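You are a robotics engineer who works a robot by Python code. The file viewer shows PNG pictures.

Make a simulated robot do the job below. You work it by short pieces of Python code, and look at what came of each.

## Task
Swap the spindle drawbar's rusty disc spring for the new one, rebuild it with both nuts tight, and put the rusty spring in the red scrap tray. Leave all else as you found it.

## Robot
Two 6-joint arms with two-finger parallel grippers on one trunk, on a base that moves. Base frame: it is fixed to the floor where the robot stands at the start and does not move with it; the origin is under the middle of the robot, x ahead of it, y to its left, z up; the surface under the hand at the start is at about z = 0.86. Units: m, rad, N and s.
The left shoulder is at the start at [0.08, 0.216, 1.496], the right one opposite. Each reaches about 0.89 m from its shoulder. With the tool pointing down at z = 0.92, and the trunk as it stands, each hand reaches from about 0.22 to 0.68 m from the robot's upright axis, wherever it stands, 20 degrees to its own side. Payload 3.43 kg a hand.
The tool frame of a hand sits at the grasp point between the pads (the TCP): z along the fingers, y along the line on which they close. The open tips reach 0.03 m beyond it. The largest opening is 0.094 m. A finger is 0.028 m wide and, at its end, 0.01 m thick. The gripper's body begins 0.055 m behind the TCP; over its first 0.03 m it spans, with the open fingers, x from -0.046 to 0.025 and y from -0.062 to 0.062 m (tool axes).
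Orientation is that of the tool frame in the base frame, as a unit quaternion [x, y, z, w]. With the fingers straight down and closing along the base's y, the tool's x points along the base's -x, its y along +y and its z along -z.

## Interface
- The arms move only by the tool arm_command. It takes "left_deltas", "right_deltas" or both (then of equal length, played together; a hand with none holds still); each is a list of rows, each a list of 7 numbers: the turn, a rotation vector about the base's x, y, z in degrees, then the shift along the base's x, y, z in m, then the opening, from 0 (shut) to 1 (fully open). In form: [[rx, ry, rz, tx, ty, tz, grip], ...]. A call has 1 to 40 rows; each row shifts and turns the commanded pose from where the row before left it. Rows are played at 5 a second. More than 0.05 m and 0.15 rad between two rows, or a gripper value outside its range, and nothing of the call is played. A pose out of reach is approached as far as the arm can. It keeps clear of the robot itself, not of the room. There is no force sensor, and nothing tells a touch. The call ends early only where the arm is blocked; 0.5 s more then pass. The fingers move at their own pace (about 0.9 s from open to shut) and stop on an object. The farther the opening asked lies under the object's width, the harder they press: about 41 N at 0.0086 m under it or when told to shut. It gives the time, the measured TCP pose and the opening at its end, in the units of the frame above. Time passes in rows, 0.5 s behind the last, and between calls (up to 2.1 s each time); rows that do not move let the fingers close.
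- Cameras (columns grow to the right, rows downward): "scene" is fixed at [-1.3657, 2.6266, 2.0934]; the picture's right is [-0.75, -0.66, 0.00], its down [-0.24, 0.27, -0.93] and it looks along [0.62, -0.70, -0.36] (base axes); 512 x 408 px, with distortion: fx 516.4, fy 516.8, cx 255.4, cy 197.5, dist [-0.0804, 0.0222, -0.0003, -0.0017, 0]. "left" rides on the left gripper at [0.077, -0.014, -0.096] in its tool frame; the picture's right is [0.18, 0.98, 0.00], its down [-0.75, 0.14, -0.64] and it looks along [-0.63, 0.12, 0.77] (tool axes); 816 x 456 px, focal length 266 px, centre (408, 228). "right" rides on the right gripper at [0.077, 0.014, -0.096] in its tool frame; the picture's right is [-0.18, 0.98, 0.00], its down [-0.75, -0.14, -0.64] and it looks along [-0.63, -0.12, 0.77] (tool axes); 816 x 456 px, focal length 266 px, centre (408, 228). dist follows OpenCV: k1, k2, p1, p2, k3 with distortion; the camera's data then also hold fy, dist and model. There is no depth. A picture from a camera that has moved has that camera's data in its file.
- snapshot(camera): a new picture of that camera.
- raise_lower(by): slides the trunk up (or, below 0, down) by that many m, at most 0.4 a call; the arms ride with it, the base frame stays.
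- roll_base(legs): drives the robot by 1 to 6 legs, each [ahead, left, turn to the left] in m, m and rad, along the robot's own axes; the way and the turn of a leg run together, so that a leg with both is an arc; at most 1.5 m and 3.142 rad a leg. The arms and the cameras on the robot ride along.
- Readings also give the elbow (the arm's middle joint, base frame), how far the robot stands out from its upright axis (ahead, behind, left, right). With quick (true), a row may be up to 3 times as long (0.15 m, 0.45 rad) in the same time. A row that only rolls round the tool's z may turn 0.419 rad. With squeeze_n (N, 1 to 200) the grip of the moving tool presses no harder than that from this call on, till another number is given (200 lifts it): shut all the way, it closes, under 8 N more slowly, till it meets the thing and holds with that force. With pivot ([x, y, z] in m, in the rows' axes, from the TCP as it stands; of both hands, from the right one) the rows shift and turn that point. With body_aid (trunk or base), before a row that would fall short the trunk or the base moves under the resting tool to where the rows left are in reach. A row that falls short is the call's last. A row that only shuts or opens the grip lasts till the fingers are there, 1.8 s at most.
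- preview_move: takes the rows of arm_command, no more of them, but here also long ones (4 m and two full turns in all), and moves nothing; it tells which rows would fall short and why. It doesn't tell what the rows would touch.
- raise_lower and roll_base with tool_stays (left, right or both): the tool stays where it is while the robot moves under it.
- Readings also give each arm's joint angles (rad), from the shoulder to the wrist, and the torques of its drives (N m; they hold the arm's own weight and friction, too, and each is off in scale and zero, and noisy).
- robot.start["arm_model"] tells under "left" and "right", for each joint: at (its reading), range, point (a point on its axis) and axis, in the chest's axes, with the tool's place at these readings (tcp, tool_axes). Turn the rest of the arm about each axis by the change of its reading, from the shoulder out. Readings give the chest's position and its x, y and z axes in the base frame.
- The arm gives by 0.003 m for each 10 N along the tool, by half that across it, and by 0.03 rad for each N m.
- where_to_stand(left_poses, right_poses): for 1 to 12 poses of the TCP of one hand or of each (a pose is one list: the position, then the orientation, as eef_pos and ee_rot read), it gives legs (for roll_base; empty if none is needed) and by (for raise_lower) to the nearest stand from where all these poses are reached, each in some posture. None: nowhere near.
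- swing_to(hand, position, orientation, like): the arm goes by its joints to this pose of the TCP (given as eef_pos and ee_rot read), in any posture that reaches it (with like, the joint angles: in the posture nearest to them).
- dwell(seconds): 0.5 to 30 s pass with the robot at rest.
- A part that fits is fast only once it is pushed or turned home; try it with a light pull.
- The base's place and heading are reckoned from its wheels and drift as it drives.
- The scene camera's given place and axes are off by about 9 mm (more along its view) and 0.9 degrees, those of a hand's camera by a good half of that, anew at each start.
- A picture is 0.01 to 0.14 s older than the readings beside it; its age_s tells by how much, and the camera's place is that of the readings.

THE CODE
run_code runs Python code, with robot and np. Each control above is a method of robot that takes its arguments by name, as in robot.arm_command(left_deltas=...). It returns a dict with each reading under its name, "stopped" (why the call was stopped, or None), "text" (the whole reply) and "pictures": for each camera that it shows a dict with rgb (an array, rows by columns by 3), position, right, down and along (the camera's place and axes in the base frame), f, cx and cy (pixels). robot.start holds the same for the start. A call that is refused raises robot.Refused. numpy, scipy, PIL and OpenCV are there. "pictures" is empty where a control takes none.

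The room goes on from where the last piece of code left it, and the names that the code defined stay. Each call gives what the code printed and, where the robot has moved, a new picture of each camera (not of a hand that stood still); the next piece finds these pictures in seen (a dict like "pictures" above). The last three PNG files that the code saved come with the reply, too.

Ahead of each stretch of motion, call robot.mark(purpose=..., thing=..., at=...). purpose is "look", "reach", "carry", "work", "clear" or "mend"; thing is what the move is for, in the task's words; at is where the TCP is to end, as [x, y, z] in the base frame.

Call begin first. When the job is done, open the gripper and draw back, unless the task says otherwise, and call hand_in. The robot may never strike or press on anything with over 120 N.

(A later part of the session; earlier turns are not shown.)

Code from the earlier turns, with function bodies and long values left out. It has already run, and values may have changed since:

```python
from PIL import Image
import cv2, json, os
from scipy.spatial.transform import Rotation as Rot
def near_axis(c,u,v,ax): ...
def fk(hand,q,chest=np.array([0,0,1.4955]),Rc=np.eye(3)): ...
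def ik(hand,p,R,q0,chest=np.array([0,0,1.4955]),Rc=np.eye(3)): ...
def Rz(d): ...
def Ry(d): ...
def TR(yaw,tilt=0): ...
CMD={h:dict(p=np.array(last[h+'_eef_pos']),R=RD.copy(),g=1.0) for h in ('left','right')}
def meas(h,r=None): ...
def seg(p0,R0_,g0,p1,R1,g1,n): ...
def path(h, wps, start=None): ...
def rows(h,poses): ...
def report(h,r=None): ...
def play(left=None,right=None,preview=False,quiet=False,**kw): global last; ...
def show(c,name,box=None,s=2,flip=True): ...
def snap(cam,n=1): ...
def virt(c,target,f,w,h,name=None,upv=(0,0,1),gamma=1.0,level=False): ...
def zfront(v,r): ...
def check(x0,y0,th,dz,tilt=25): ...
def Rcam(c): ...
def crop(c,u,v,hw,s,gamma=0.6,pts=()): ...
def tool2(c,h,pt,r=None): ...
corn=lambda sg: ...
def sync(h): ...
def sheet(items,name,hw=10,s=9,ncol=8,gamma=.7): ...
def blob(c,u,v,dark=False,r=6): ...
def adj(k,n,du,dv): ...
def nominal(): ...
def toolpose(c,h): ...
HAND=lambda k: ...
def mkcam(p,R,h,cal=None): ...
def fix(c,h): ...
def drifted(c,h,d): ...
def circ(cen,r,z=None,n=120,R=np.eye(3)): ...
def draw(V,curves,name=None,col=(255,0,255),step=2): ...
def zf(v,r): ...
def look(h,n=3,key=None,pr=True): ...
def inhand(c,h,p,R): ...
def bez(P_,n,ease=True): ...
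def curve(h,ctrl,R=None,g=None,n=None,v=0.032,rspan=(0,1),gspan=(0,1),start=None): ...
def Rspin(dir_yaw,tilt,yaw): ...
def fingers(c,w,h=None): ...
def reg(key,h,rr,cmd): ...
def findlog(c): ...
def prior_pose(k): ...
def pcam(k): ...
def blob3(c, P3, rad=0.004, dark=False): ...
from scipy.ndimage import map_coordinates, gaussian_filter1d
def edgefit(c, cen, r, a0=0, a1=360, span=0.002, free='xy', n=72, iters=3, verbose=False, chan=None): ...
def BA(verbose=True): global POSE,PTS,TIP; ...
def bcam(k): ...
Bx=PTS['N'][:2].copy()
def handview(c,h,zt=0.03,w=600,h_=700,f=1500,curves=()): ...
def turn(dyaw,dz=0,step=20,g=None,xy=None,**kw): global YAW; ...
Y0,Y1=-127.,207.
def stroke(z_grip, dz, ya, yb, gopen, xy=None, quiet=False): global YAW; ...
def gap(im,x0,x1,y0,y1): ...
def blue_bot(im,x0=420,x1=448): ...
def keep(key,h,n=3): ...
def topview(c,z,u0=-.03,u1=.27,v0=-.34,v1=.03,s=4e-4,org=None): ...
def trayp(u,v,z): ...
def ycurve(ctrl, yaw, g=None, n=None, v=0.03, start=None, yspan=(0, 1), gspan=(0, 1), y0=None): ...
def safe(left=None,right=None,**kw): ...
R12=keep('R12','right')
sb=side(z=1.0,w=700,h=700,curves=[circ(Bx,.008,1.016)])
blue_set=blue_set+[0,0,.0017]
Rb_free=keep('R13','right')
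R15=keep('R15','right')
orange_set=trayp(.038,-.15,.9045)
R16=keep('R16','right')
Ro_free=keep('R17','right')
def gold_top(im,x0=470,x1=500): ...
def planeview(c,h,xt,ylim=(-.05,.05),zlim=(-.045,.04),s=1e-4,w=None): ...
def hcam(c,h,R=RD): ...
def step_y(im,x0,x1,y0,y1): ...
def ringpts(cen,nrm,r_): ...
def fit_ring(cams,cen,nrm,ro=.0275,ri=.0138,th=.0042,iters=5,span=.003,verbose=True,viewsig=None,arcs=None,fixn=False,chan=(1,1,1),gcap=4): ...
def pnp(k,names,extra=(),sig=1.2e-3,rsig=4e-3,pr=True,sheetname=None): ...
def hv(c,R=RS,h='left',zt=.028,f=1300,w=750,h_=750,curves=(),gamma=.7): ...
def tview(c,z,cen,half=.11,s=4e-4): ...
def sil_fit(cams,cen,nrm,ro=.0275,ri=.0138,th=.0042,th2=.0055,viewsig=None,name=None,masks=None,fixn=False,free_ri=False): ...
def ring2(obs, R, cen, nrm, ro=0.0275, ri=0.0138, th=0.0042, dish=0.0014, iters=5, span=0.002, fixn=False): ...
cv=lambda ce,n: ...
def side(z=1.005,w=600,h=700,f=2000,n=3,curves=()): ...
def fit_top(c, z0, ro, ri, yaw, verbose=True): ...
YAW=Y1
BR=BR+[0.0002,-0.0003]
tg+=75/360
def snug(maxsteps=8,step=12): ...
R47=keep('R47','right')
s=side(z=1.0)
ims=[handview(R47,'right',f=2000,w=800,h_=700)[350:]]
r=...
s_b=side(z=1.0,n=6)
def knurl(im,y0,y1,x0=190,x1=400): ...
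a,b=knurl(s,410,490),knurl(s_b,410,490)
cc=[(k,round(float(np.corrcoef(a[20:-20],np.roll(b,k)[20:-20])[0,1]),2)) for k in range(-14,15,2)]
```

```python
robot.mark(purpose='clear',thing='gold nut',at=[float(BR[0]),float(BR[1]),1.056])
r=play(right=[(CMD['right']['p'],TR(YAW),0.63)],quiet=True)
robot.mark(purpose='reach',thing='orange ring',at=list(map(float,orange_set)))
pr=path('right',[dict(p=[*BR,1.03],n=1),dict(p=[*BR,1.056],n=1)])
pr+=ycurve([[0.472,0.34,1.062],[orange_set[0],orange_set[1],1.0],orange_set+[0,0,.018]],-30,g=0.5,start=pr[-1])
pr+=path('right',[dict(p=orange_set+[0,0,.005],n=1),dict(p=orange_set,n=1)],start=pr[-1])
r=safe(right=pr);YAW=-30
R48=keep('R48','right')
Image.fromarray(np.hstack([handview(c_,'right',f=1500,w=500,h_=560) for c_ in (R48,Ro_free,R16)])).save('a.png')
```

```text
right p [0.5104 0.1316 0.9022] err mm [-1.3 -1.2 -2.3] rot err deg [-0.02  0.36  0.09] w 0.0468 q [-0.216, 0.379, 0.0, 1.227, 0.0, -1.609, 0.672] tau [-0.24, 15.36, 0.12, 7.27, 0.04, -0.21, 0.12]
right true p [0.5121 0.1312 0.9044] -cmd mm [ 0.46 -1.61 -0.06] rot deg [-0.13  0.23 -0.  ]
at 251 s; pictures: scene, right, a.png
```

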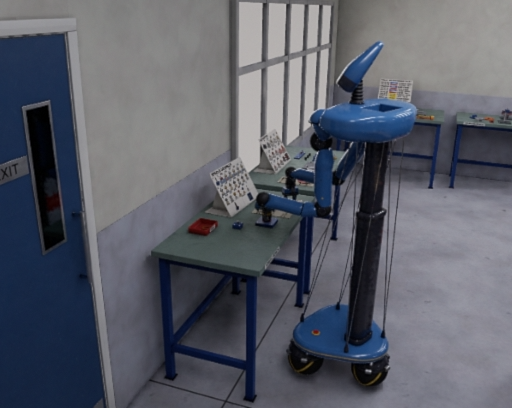

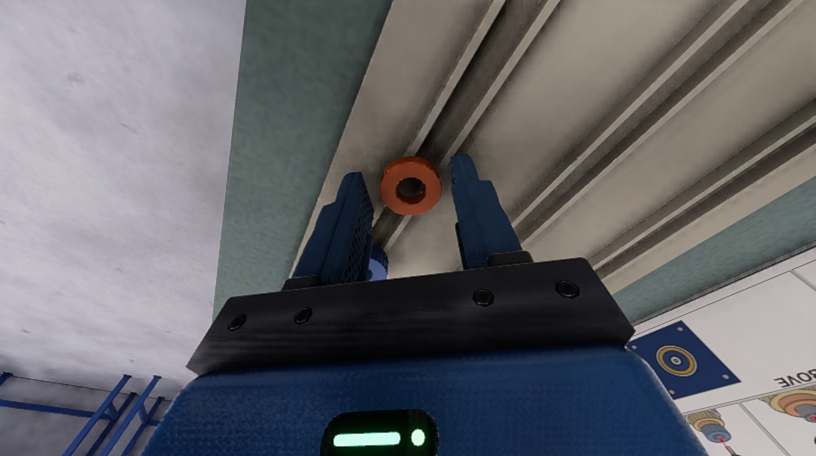

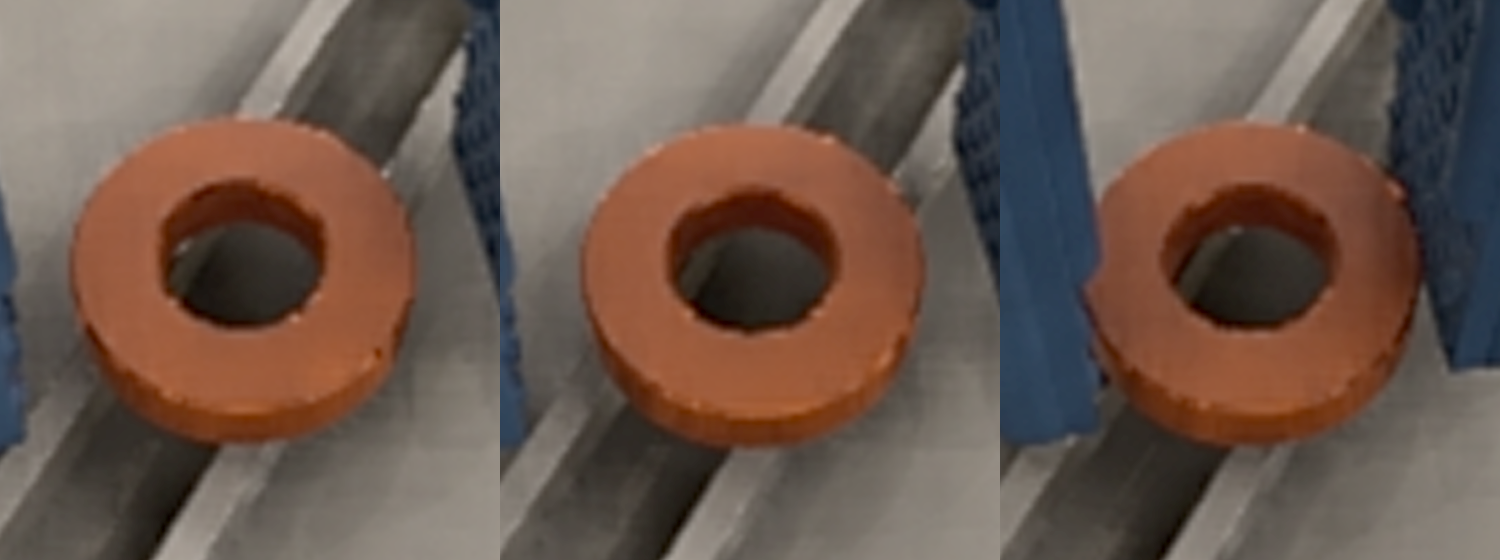

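```python
r=play(right=[(orange_set+[0.0003,0.0005,0.0003],TR(-30),0)],squeeze_n=25)
robot.mark(purpose='carry',thing='orange ring back onto the drawbar',at=[float(BR[0]),float(BR[1]),1.0295])
oxy=BR.copy()
pr=path('right',[dict(p=orange_set+[0,0,.02],n=1)])
pr+=ycurve([[orange_set[0],orange_set[1],1.0],[0.472,0.34,1.078],[*oxy,1.062]],55,start=pr[-1])
pr+=path('right',[dict(p=[*oxy,1.053],n=2)],start=pr[-1])
r=safe(right=pr);YAW=55
R49=keep('R49','right');s=side(z=1.012,n=5)
c=pnp('R49',['A','B','D']);c15=pnp('R15',['A','B','D'])
zref=1.0048-c15['tp'][2];print(zref)
a=fit_top(R15,zref,.0165,.008,55);b=fit_top(R16,zref,.0165,.008,55);d=fit_top(R49,zref,.0165,.008,55)
print('ref centre',c15['tp']+c15['tR']@TR(55).T@b,'now',c['tp']+c['tR']@TR(55).T@d,Bx)
Image.fromarray(np.hstack([s,handview(R49,'right',f=1800,w=520),handview(R16,'right',f=1800,w=520)])).save('a.png')
```

```text
right p [0.5106 0.1321 0.9041] err mm [-1.4 -1.2 -0.7] rot err deg [-0.13  0.39  0.09] w 0.0327 q [-0.216, 0.38, 0.0, 1.225, -0.002, -1.611, 0.674] tau [-0.78, 14.35, 0.04, 5.84, -0.14, 0.14, 0.12]
right p [0.4633 0.416  1.0514] err mm [-1.3 -1.  -1.6] rot err deg [-0.15  0.05  0.03] w 0.0327 q [-0.756, 0.651, 0.0, 1.239, -0.002, -1.894, -0.272] tau [-0.41, 18.38, 0.14, 6.9, 0.01, -0.1, 0.19]
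right true p [0.4643 0.4157 1.0504] -cmd mm [-0.31 -1.39 -2.59] rot deg [-0.18  0.09  0.1 ]
R49 pose [0.4637 0.4168 1.0519] -cmd [-0.95 -0.23 -1.06] [-0.15  0.13  0.21] res [-0.  -0.1 -0.  -0.   0.1  0.1]
R15 pose [0.464  0.4172 1.0302] -cmd [-0.07 -0.07  0.7 ] [-0.1  -0.26  0.1 ] res [-0.1 -0.   0.  -0.   0.1  0.1]
-0.02539717284787346
outer [ -0.19  -0.25 -25.4 ] inner [ -0.08  -0.34 -25.4 ] 8.53
outer [  0.13  -0.3  -25.4 ] inner [  0.08   0.07 -25.4 ] 8.53
outer [ -1.58  -1.45 -25.4 ] inner [ -1.28  -1.41 -25.4 ] 8.06
ref centre [0.4642 0.4168 1.0048] now [0.462  0.4153 1.0266] [0.4642 0.4173]
at 256 s; pictures: scene, right, a.png
```

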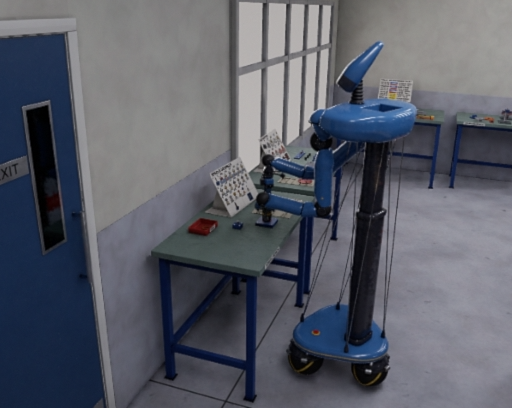

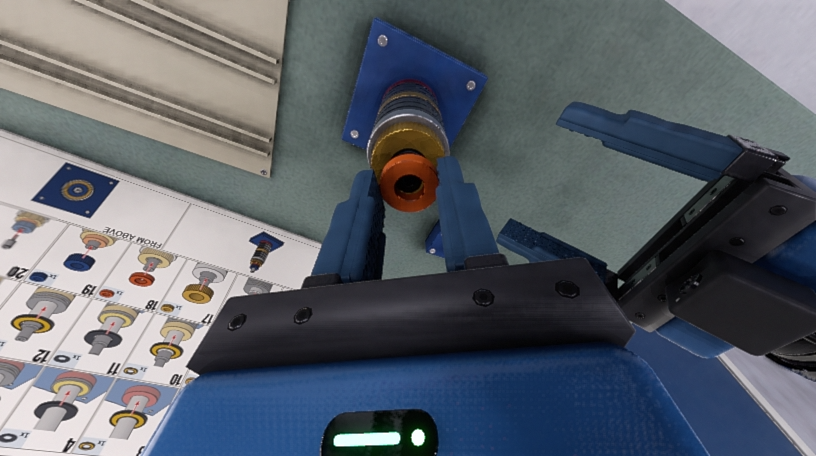

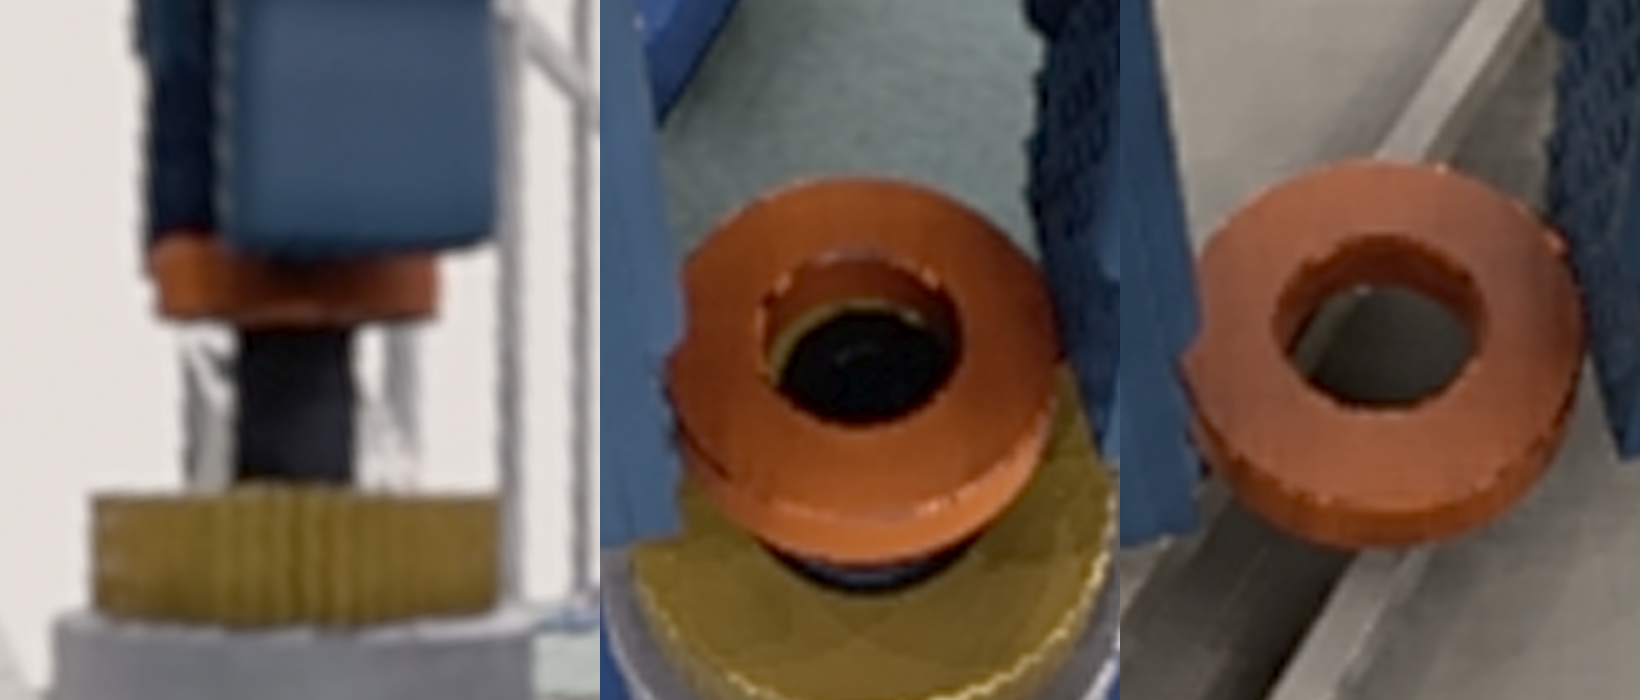

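```python
oxy=oxy+[0.0006,-0.0002]
r=play(right=path('right',[dict(p=[*oxy,1.053],n=1),dict(p=[*oxy,1.046],n=3)]))
s1_=side(z=1.005,n=3);ims=[s1_]
if r['right_joint torques'][1]>17.2:
    r=play(right=path('right',[dict(p=[*oxy,1.0325],n=3)]))
    ims.append(side(z=1.005,n=3))
R50=keep('R50','right')
Image.fromarray(np.hstack(ims+[handview(R50,'right',f=1500,w=520)])).save('a.png')
```

```text
right p [0.4633 0.4157 1.0446] err mm [-1.9 -1.1 -1.4] rot err deg [-0.15  0.05  0.03] w 0.0327 q [-0.756, 0.648, 0.0, 1.223, -0.002, -1.874, -0.272] tau [-0.76, 18.5, 0.16, 7.24, 0.02, -0.1, 0.11]
right p [0.4643 0.4159 1.0333] err mm [-0.9 -0.9  0.8] rot err deg [ 0.26 -0.25  0.18] w 0.0327 q [-0.754, 0.639, 0.0, 1.203, 0.0, -1.836, -0.272] tau [-0.41, 16.48, 0.12, 5.35, 0.15, -0.02, 0.08]
right true p [0.4644 0.4157 1.0329] -cmd mm [-0.82 -1.16  0.35] rot deg [ 0.17 -0.23  0.04]
at 258 s; pictures: scene, right, a.png
```

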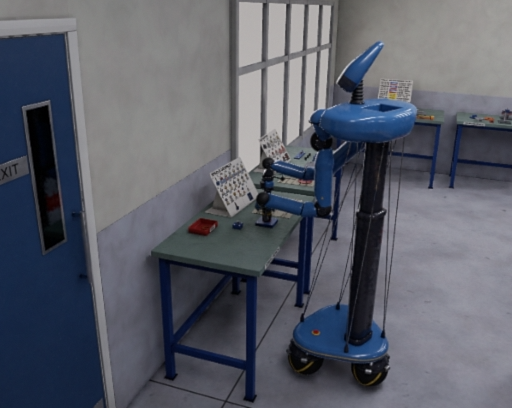

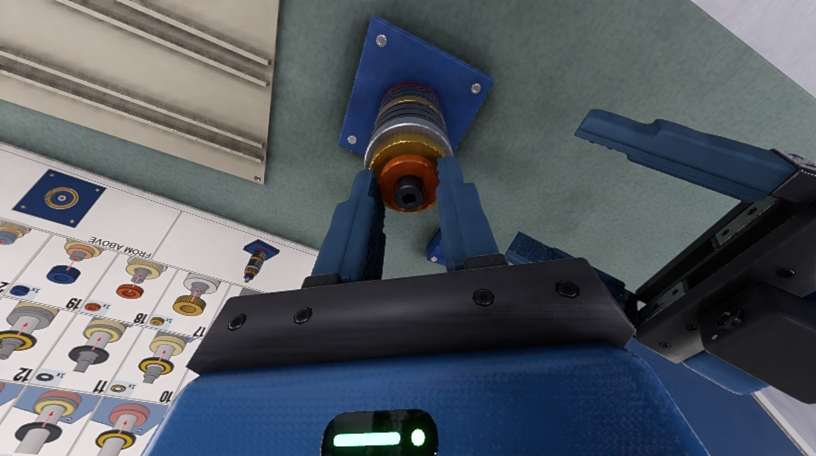

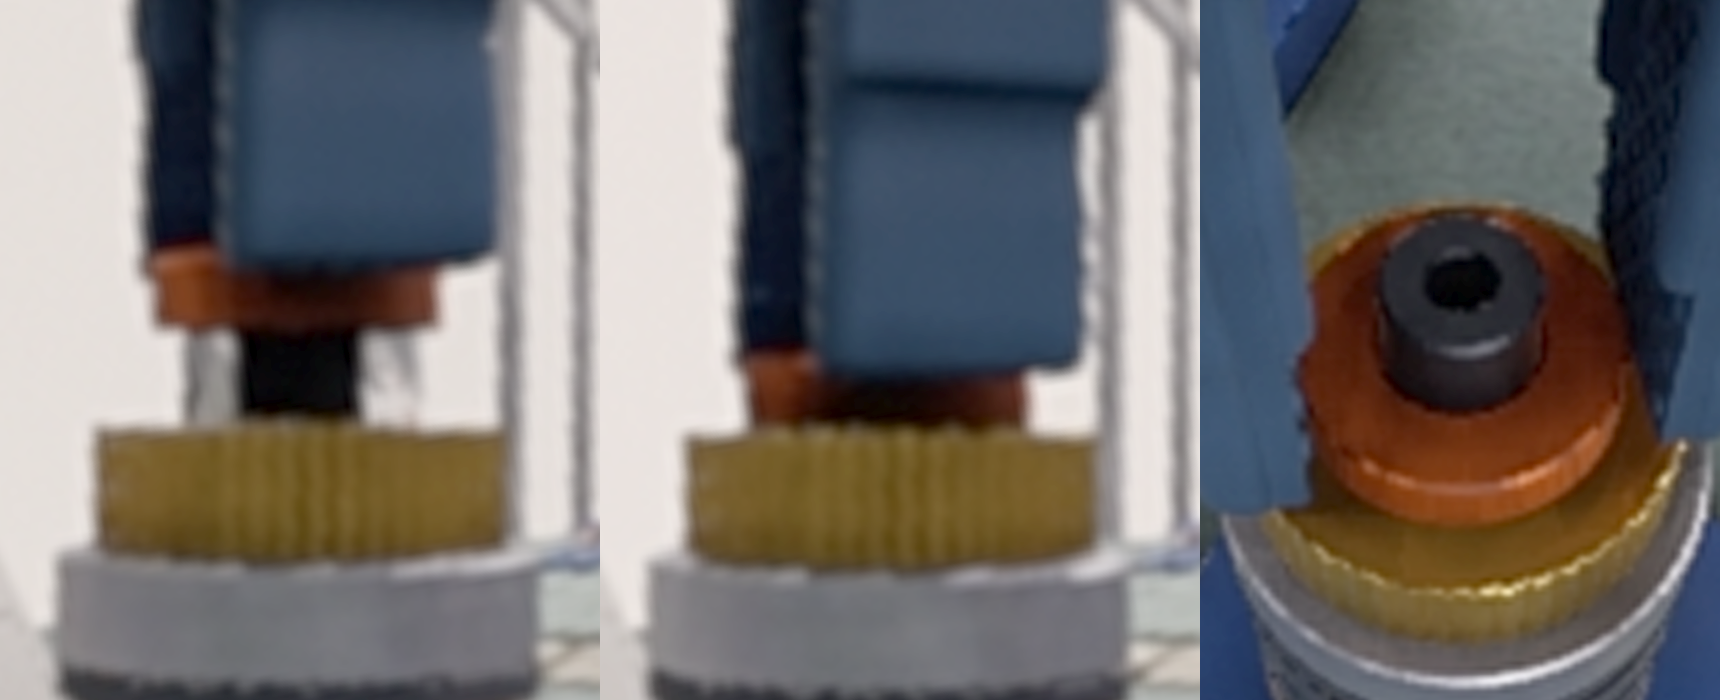

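```python
robot.mark(purpose='clear',thing='orange ring',at=[float(oxy[0]),float(oxy[1]),1.056])
r=play(right=[(CMD['right']['p'],TR(YAW),0.5)],quiet=True)
robot.mark(purpose='reach',thing='blue lock nut',at=list(map(float,blue_set)))
pr=path('right',[dict(p=[*oxy,1.056],n=2)])
pr+=ycurve([[0.475,0.33,1.065],[blue_set[0],blue_set[1],1.0],blue_set+[0,0,.02]],150,start=pr[-1])
pr+=path('right',[dict(p=blue_set+[0,0,.006],n=1),dict(p=blue_set+[0,0,.0005],n=1)],start=pr[-1])
r=safe(right=pr);YAW=150
R51=keep('R51','right');s=side(z=1.0,w=700)
Image.fromarray(np.hstack([handview(c_,'right',f=1500,w=500,h_=560) for c_ in (R51,Rb_free,R12)])).save('b.png')
Image.fromarray(np.hstack([s,sb])).save('a.png')
```

```text
right p [0.5349 0.0681 0.9019] err mm [-2.3  0.5 -3.1] rot err deg [-0.03 -0.11  0.09] w 0.0468 q [-0.082, 0.442, 0.0, 1.126, 0.0, -1.566, -2.606] tau [-0.35, 16.13, 0.07, 7.39, -0.08, -0.11, 0.13]
right true p [0.5362 0.0665 0.9026] -cmd mm [-1.01 -1.15 -2.36] rot deg [ 0.07 -0.09  0.01]
at 263 s; pictures: scene, right, b.png, a.png
```

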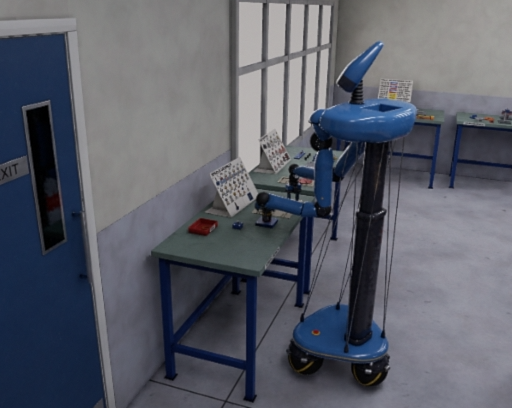

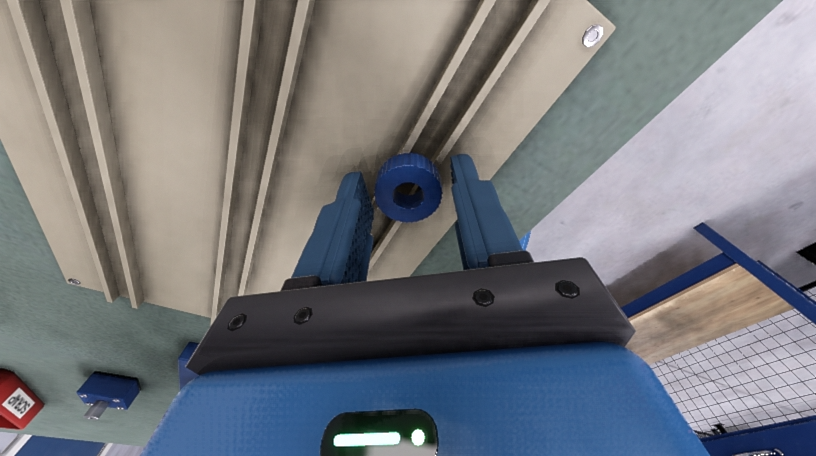

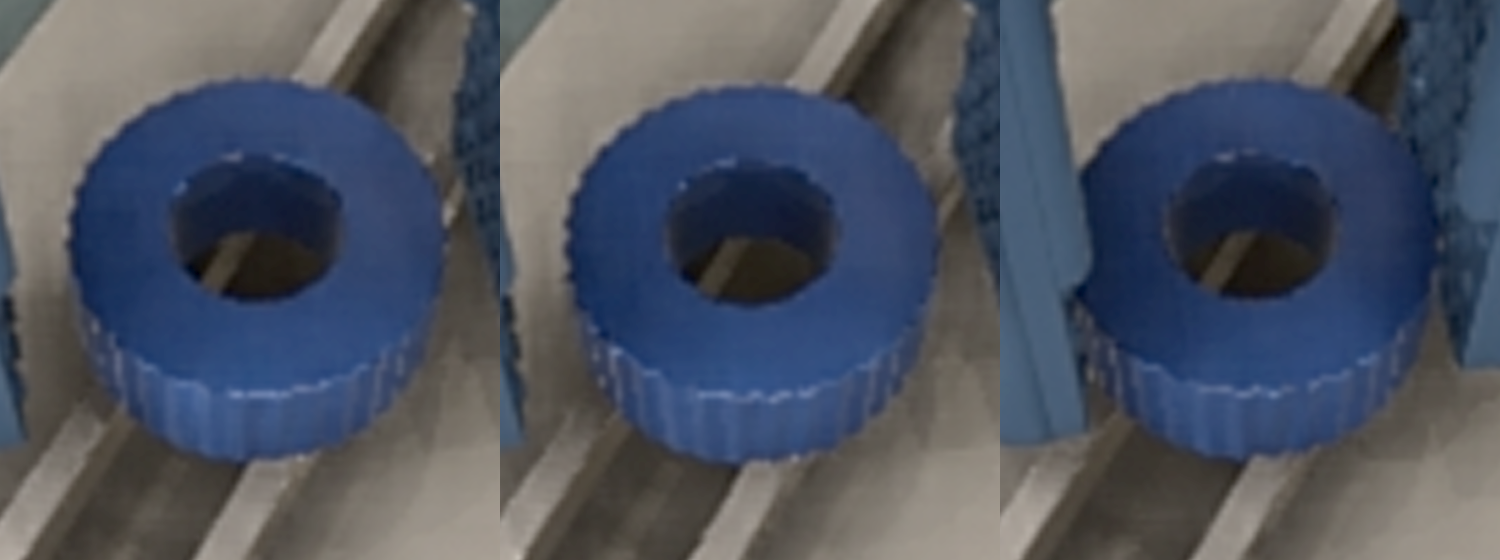

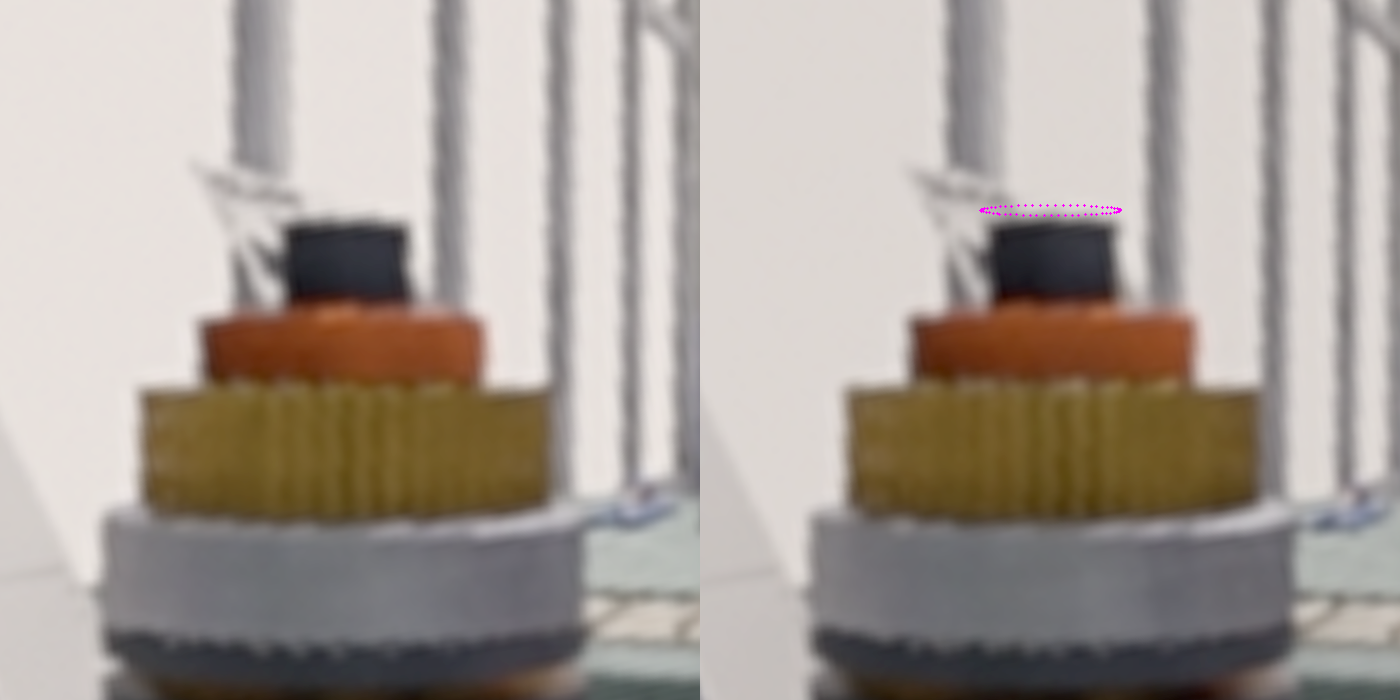

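```python
p=CMD['right']['p']+[0.0002,0.0003,.0012]
r=play(right=[(p,TR(150),0.5),(p,TR(150),0)],squeeze_n=200)
robot.mark(purpose='carry',thing='blue lock nut back onto the drawbar',at=[float(BR[0]),float(BR[1]),1.044])
bxy=BR+[0.0002,0.0001]
pr=path('right',[dict(p=blue_set+[0,0,.02],n=1)])
pr+=ycurve([[blue_set[0],blue_set[1],1.0],[0.475,0.33,1.078],[*bxy,1.062]],Y1,start=pr[-1])
pr+=path('right',[dict(p=[*bxy,1.053],n=2)],start=pr[-1])
r=safe(right=pr);YAW=Y1
R52=keep('R52','right');s=side(z=1.012,n=5)
c=pnp('R52',['C','D']);c11=pnp('R11',['C','D'])
zref=-0.0190
b=fit_top(R12,zref,.0175,.008,Y1);d=fit_top(R52,zref,.0175,.008,Y1)
print('ref centre',c11['tp']+c11['tR']@TR(Y1).T@b,'now',c['tp']+c['tR']@TR(Y1).T@d,Bx)
Image.fromarray(np.hstack([s,handview(R52,'right',f=1800,w=520),handview(R12,'right',f=1800,w=520)])).save('a.png')
```

```text
right p [0.5345 0.0671 0.9045] err mm [-2.9 -0.8 -1.7] rot err deg [ 0.    0.   -0.02] w 0.0347 q [-0.082, 0.442, 0.0, 1.131, 0.0, -1.573, -2.606] tau [-0.32, 16.87, 0.14, 7.0, 0.0, -0.15, 0.09]
right p [0.4618 0.417  1.052 ] err mm [-3.  -0.1 -1. ] rot err deg [-0.25  0.06  0.07] w 0.0347 q [-0.757, 0.651, 0.0, 1.239, -0.003, -1.894, -2.923] tau [-0.51, 18.65, 0.12, 7.34, -0.01, -0.08, 0.11]
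right true p [0.4644 0.4169 1.0503] -cmd mm [-0.41 -0.29 -2.72] rot deg [-0.18  0.1   0.  ]
R52 pose [0.4633 0.4176 1.0522] -cmd [-1.56  0.42 -0.78] [-0.11  0.16  0.12] res [ 0.   0.1 -0.  -0.1]
R11 pose [0.4639 0.4174 1.0475] -cmd [-0.15  0.12  0.22] [-0.04 -0.03  0.11] res [-0.1 -0.3  0.1  0.3]
outer [  0.43   0.48 -19.  ] inner [  0.53   0.35 -19.  ] 8.05
outer [  0.33  -0.73 -19.  ] inner [  0.86   0.41 -19.  ] 8.23
ref centre [0.4643 0.4178 1.0285] now [0.4635 0.4168 1.0332] [0.4642 0.4173]
at 268 s; pictures: scene, right, a.png
```

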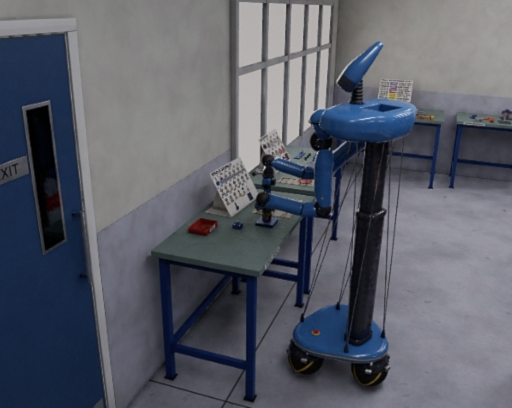

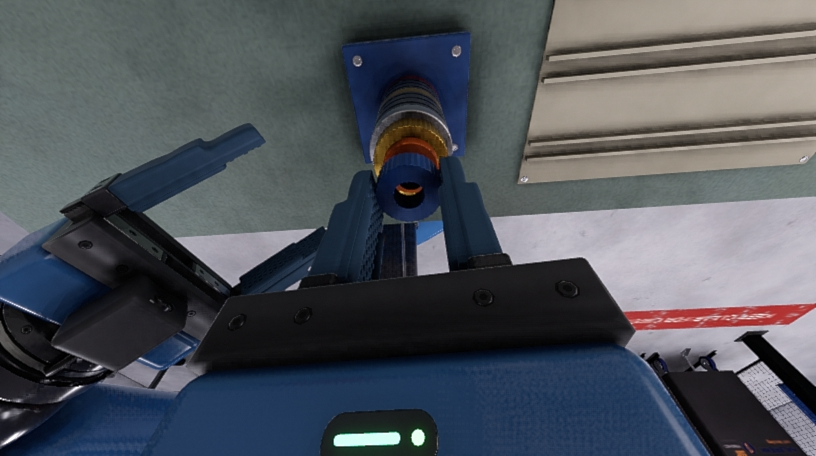

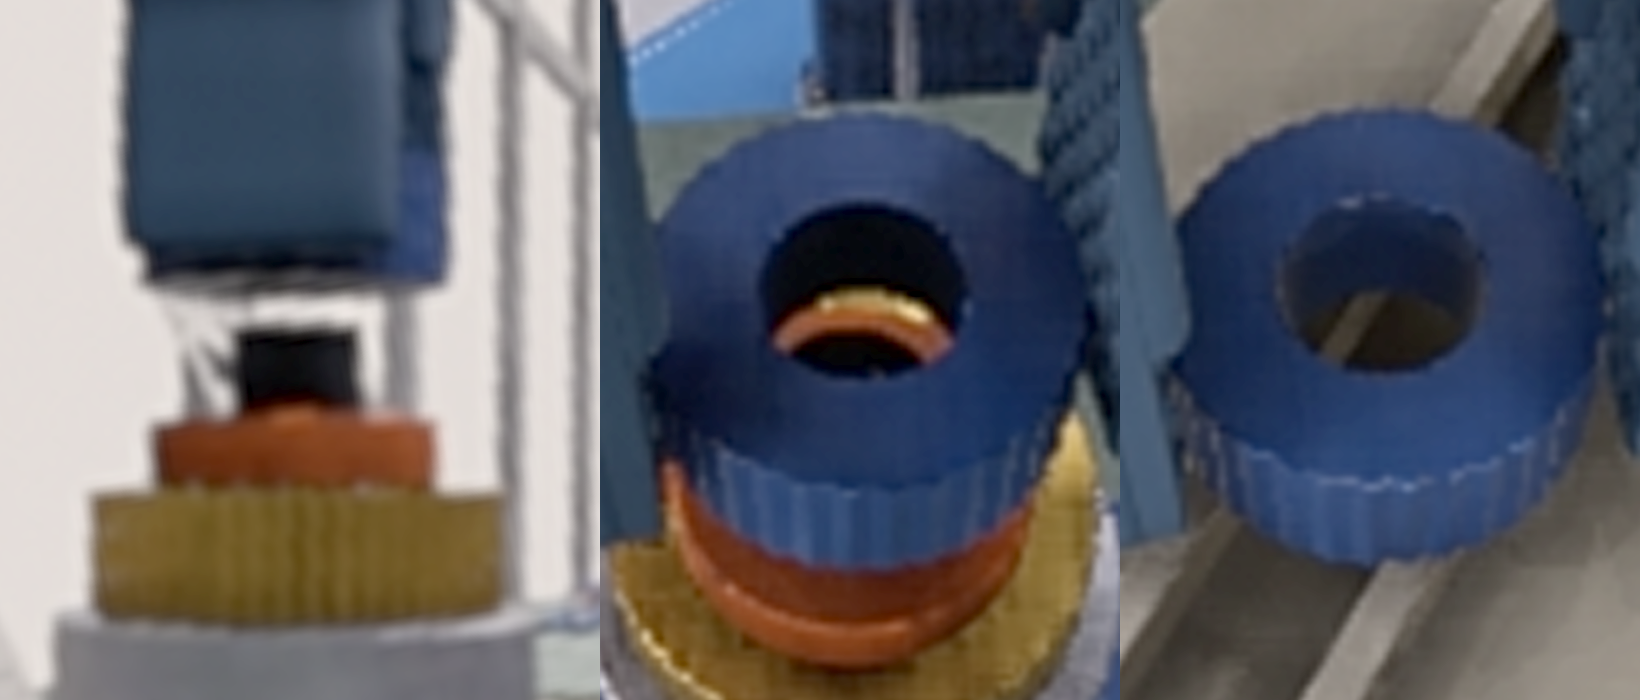

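```python
bxy=bxy+[0,-0.0006]
robot.mark(purpose='work',thing='screw the blue lock nut down tight',at=[float(bxy[0]),float(bxy[1]),1.038])
r=play(right=path('right',[dict(p=[*bxy,1.052],n=1),dict(p=[*bxy,1.0418],n=4)]))
s=side();e0=blue_bot(s,412,440);print('edge',e0);ims=[s]
if 4.5<e0<7.6:
    r=turn(Y0-Y1,-0.0010,step=23.9,xy=BR);tb=334/360
    s=side();ims.append(s);print('edge',blue_bot(s,150,180))
R53=keep('R53','right')
Image.fromarray(np.hstack(ims+[handview(R53,'right',f=1500,w=500)])).save('a.png')
```

```text
right p [0.4622 0.4173 1.0433] err mm [-2.6  0.8  1.5] rot err deg [-0.22 -0.05 -0.04] w 0.0347 q [-0.757, 0.648, 0.0, 1.216, -0.003, -1.868, -2.923] tau [-1.82, 16.06, 0.02, 5.18, 0.45, -0.03, 0.1]
edge 5.989
right p [0.4631 0.4146 1.0416] err mm [-1.5 -2.4  0.8] rot err deg [-0.05  0.1   0.39] w 0.0347 q [-0.756, 0.646, 0.0, 1.216, -0.003, -1.864, 2.899] tau [-1.94, 15.45, 0.16, 5.72, 0.27, 0.15, 0.14]
edge 4.407
right true p [0.4639 0.4148 1.0421] -cmd mm [-0.69 -2.23  1.33] rot deg [-0.14  0.03  0.36]
at 272 s; pictures: scene, right, a.png
```

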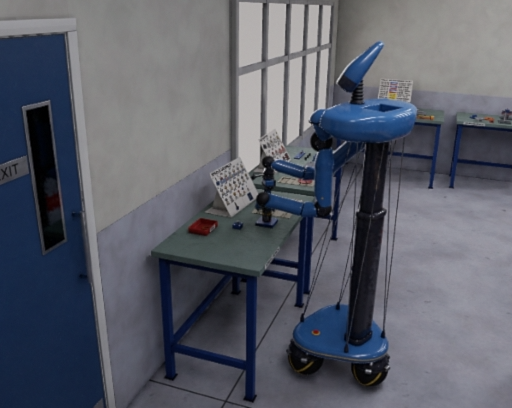

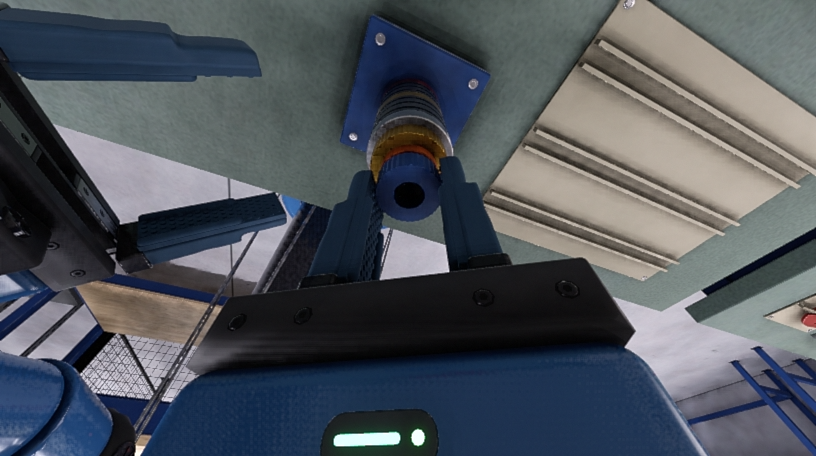

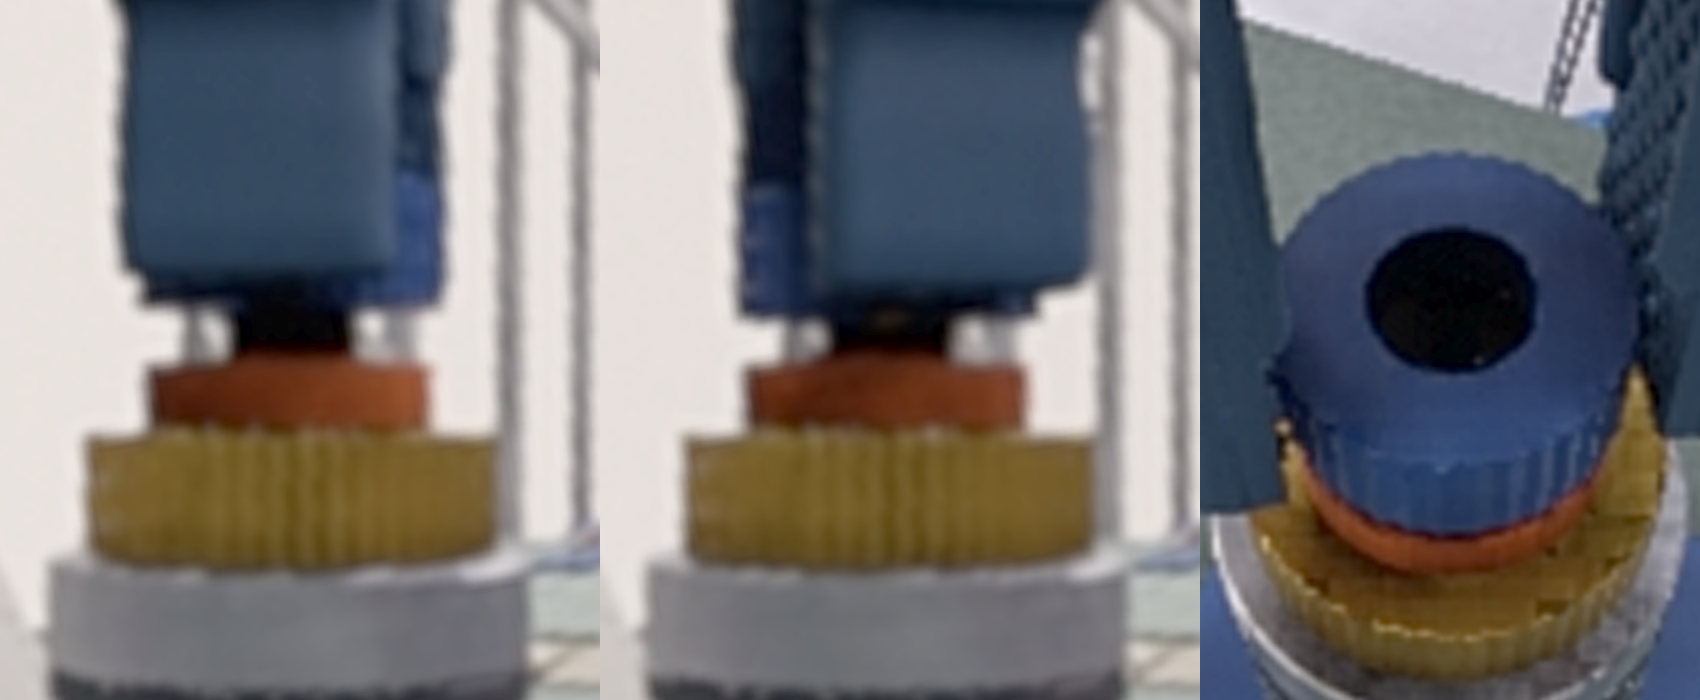

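```python
ims=[s]
for i in range(3):
    zg=1.0447-tb*1.5/1e3
    r=stroke(zg,-0.0015,Y1,Y0,0.5);tb+=334/360
    s=side();ims.append(s);print('turns',round(tb,2),'edge',blue_bot(s,150,180))
    if r['stopped'] or abs(r['right_joint torques'][6]-.12)>.3: break
Image.fromarray(np.hstack([x[:,80:500] for x in ims])).save('a.png')
```

```text
right p [0.4635 0.4159 1.0413] err mm [-1.1 -1.1 -0.5] rot err deg [-0.21 -0.1  -0.02] w 0.0349 q [-0.756, 0.641, 0.0, 1.222, -0.003, -1.861, 2.906] tau [-2.09, 16.43, 0.01, 6.76, 0.18, -0.47, 0.18]
turns 1.86 edge 4.0680000000000005
right p [0.4634 0.4161 1.0382] err mm [-1.2 -0.9 -2.2] rot err deg [ 0.1   0.31 -0.13] w 0.0348 q [-0.754, 0.642, 0.0, 1.213, 0.002, -1.859, 2.906] tau [-2.21, 17.54, 0.18, 6.98, 0.33, -0.1, 0.16]
turns 2.78 edge 2.2600000000000002
right p [0.4625 0.4164 1.038 ] err mm [-2.1 -0.6 -1. ] rot err deg [-0.2   0.15  0.08] w 0.035 q [-0.756, 0.642, 0.0, 1.21, -0.003, -1.855, 2.906] tau [-0.35, 18.15, -0.09, 6.64, 0.06, -0.09, 0.19]
turns 3.71 edge 0.5650000000000001
at 296 s; pictures: scene, right, a.png
```

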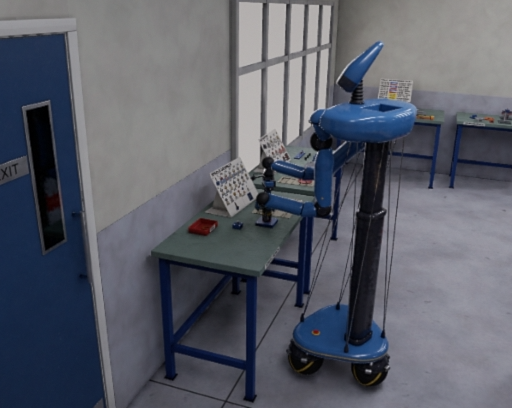

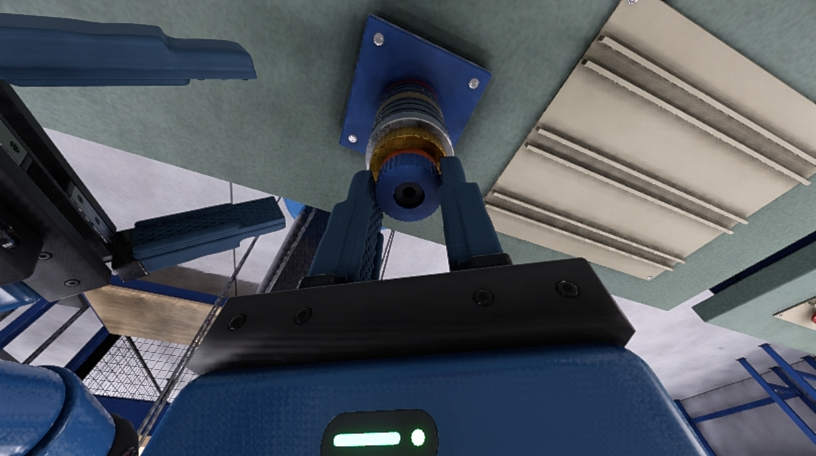

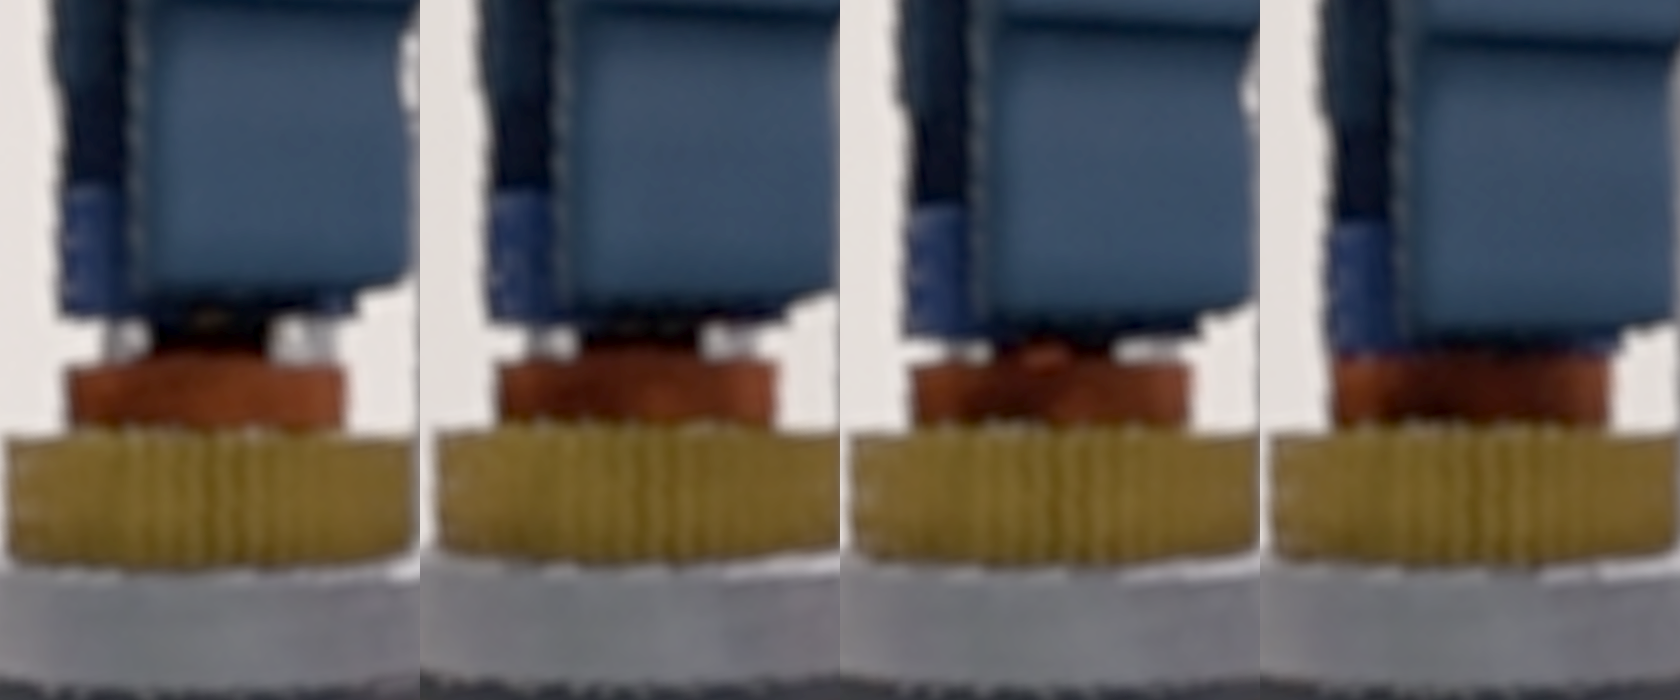

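```python
robot.mark(purpose='work',thing='blue lock nut',at=[*BR,1.039])
r=stroke(1.0392,-0.0003,80,5,0.5)
print(r['right_joint torques'])
r=snug()
from PIL import Image
sA=side();Image.fromarray(np.asarray(sA)).save('s.png')
```

```text
right p [0.4634 0.4165 1.0359] err mm [-1.2 -0.5 -3. ] rot err deg [ 0.01 -0.23  0.39] w 0.0345 q [-0.756, 0.637, 0.0, 1.218, -0.002, -1.852, 0.595] tau [-0.93, 17.2, 0.0, 6.3, -0.26, -0.49, 0.27]
[-0.93, 17.2, 0.0, 6.3, -0.26, -0.49, 0.27]
yaw -7 tau7 0.31 lag 0.58 None
yaw -19 tau7 0.33 lag 0.7 None
yaw -31 tau7 0.41 lag 0.4 None
yaw -43 tau7 0.44 lag 0.8 None
yaw -55 tau7 0.5 lag 0.49 None
yaw -67 tau7 0.55 lag 1.08 None
yaw -79 tau7 0.45 lag 0.77 None
yaw -91 tau7 0.52 lag 0.35 None
at 306 s; pictures: scene, right, s.png
```

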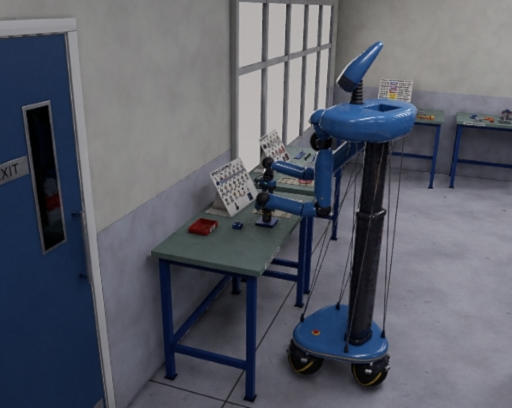

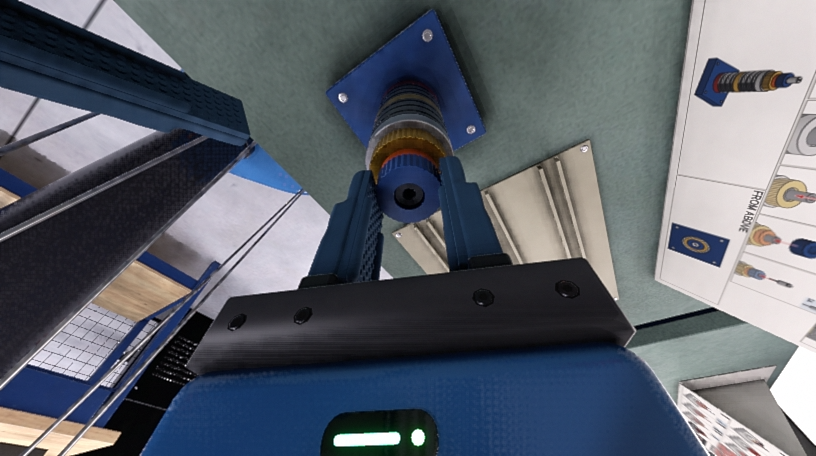

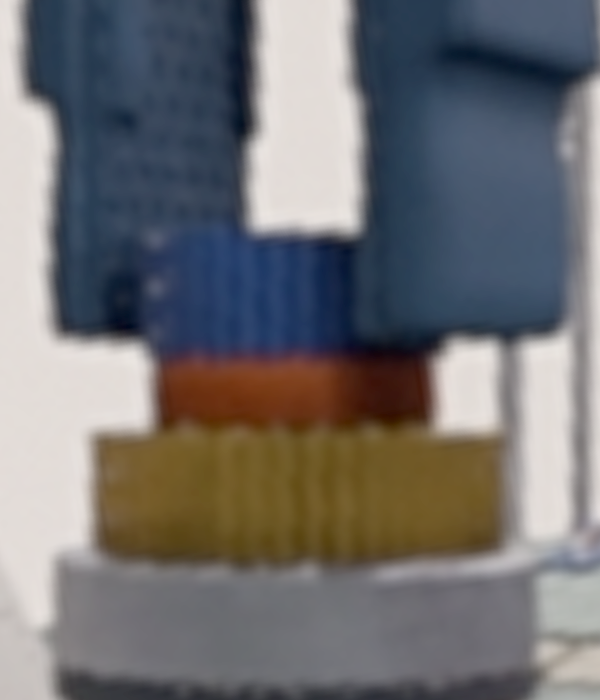

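```python
ims=[np.asarray(sA)]
for i in range(2):
    r=turn(-4,0,step=2,quiet=True);print(YAW,r['right_joint torques'][6])
    ims.append(np.asarray(side()))
from scipy.ndimage import shift as ndshift
def kshift(a,b):
    ss=np.arange(-14,14.01,.25);c=[np.corrcoef(ndshift(a,s,mode='nearest')[14:-14],b[14:-14])[0,1] for s in ss];i=int(np.argmax(c));return ss[i],round(c[i],2)
ks=[knurl(im,262,345,185,335) for im in ims]
kg=[knurl(im,450,545,190,400) for im in ims]
for i in (1,2): print('blue',kshift(ks[0],ks[i]),'gold',kshift(kg[0],kg[i]))
Image.fromarray(np.vstack([im[200:460] for im in ims])).save('s.png')
```

```text
-95 0.61
-99 0.48
blue (np.float64(2.25), np.float64(0.99)) gold (np.float64(4.0), np.float64(0.99))
blue (np.float64(-1.75), np.float64(0.88)) gold (np.float64(2.5), np.float64(0.99))
at 307 s; pictures: scene, right, s.png
```

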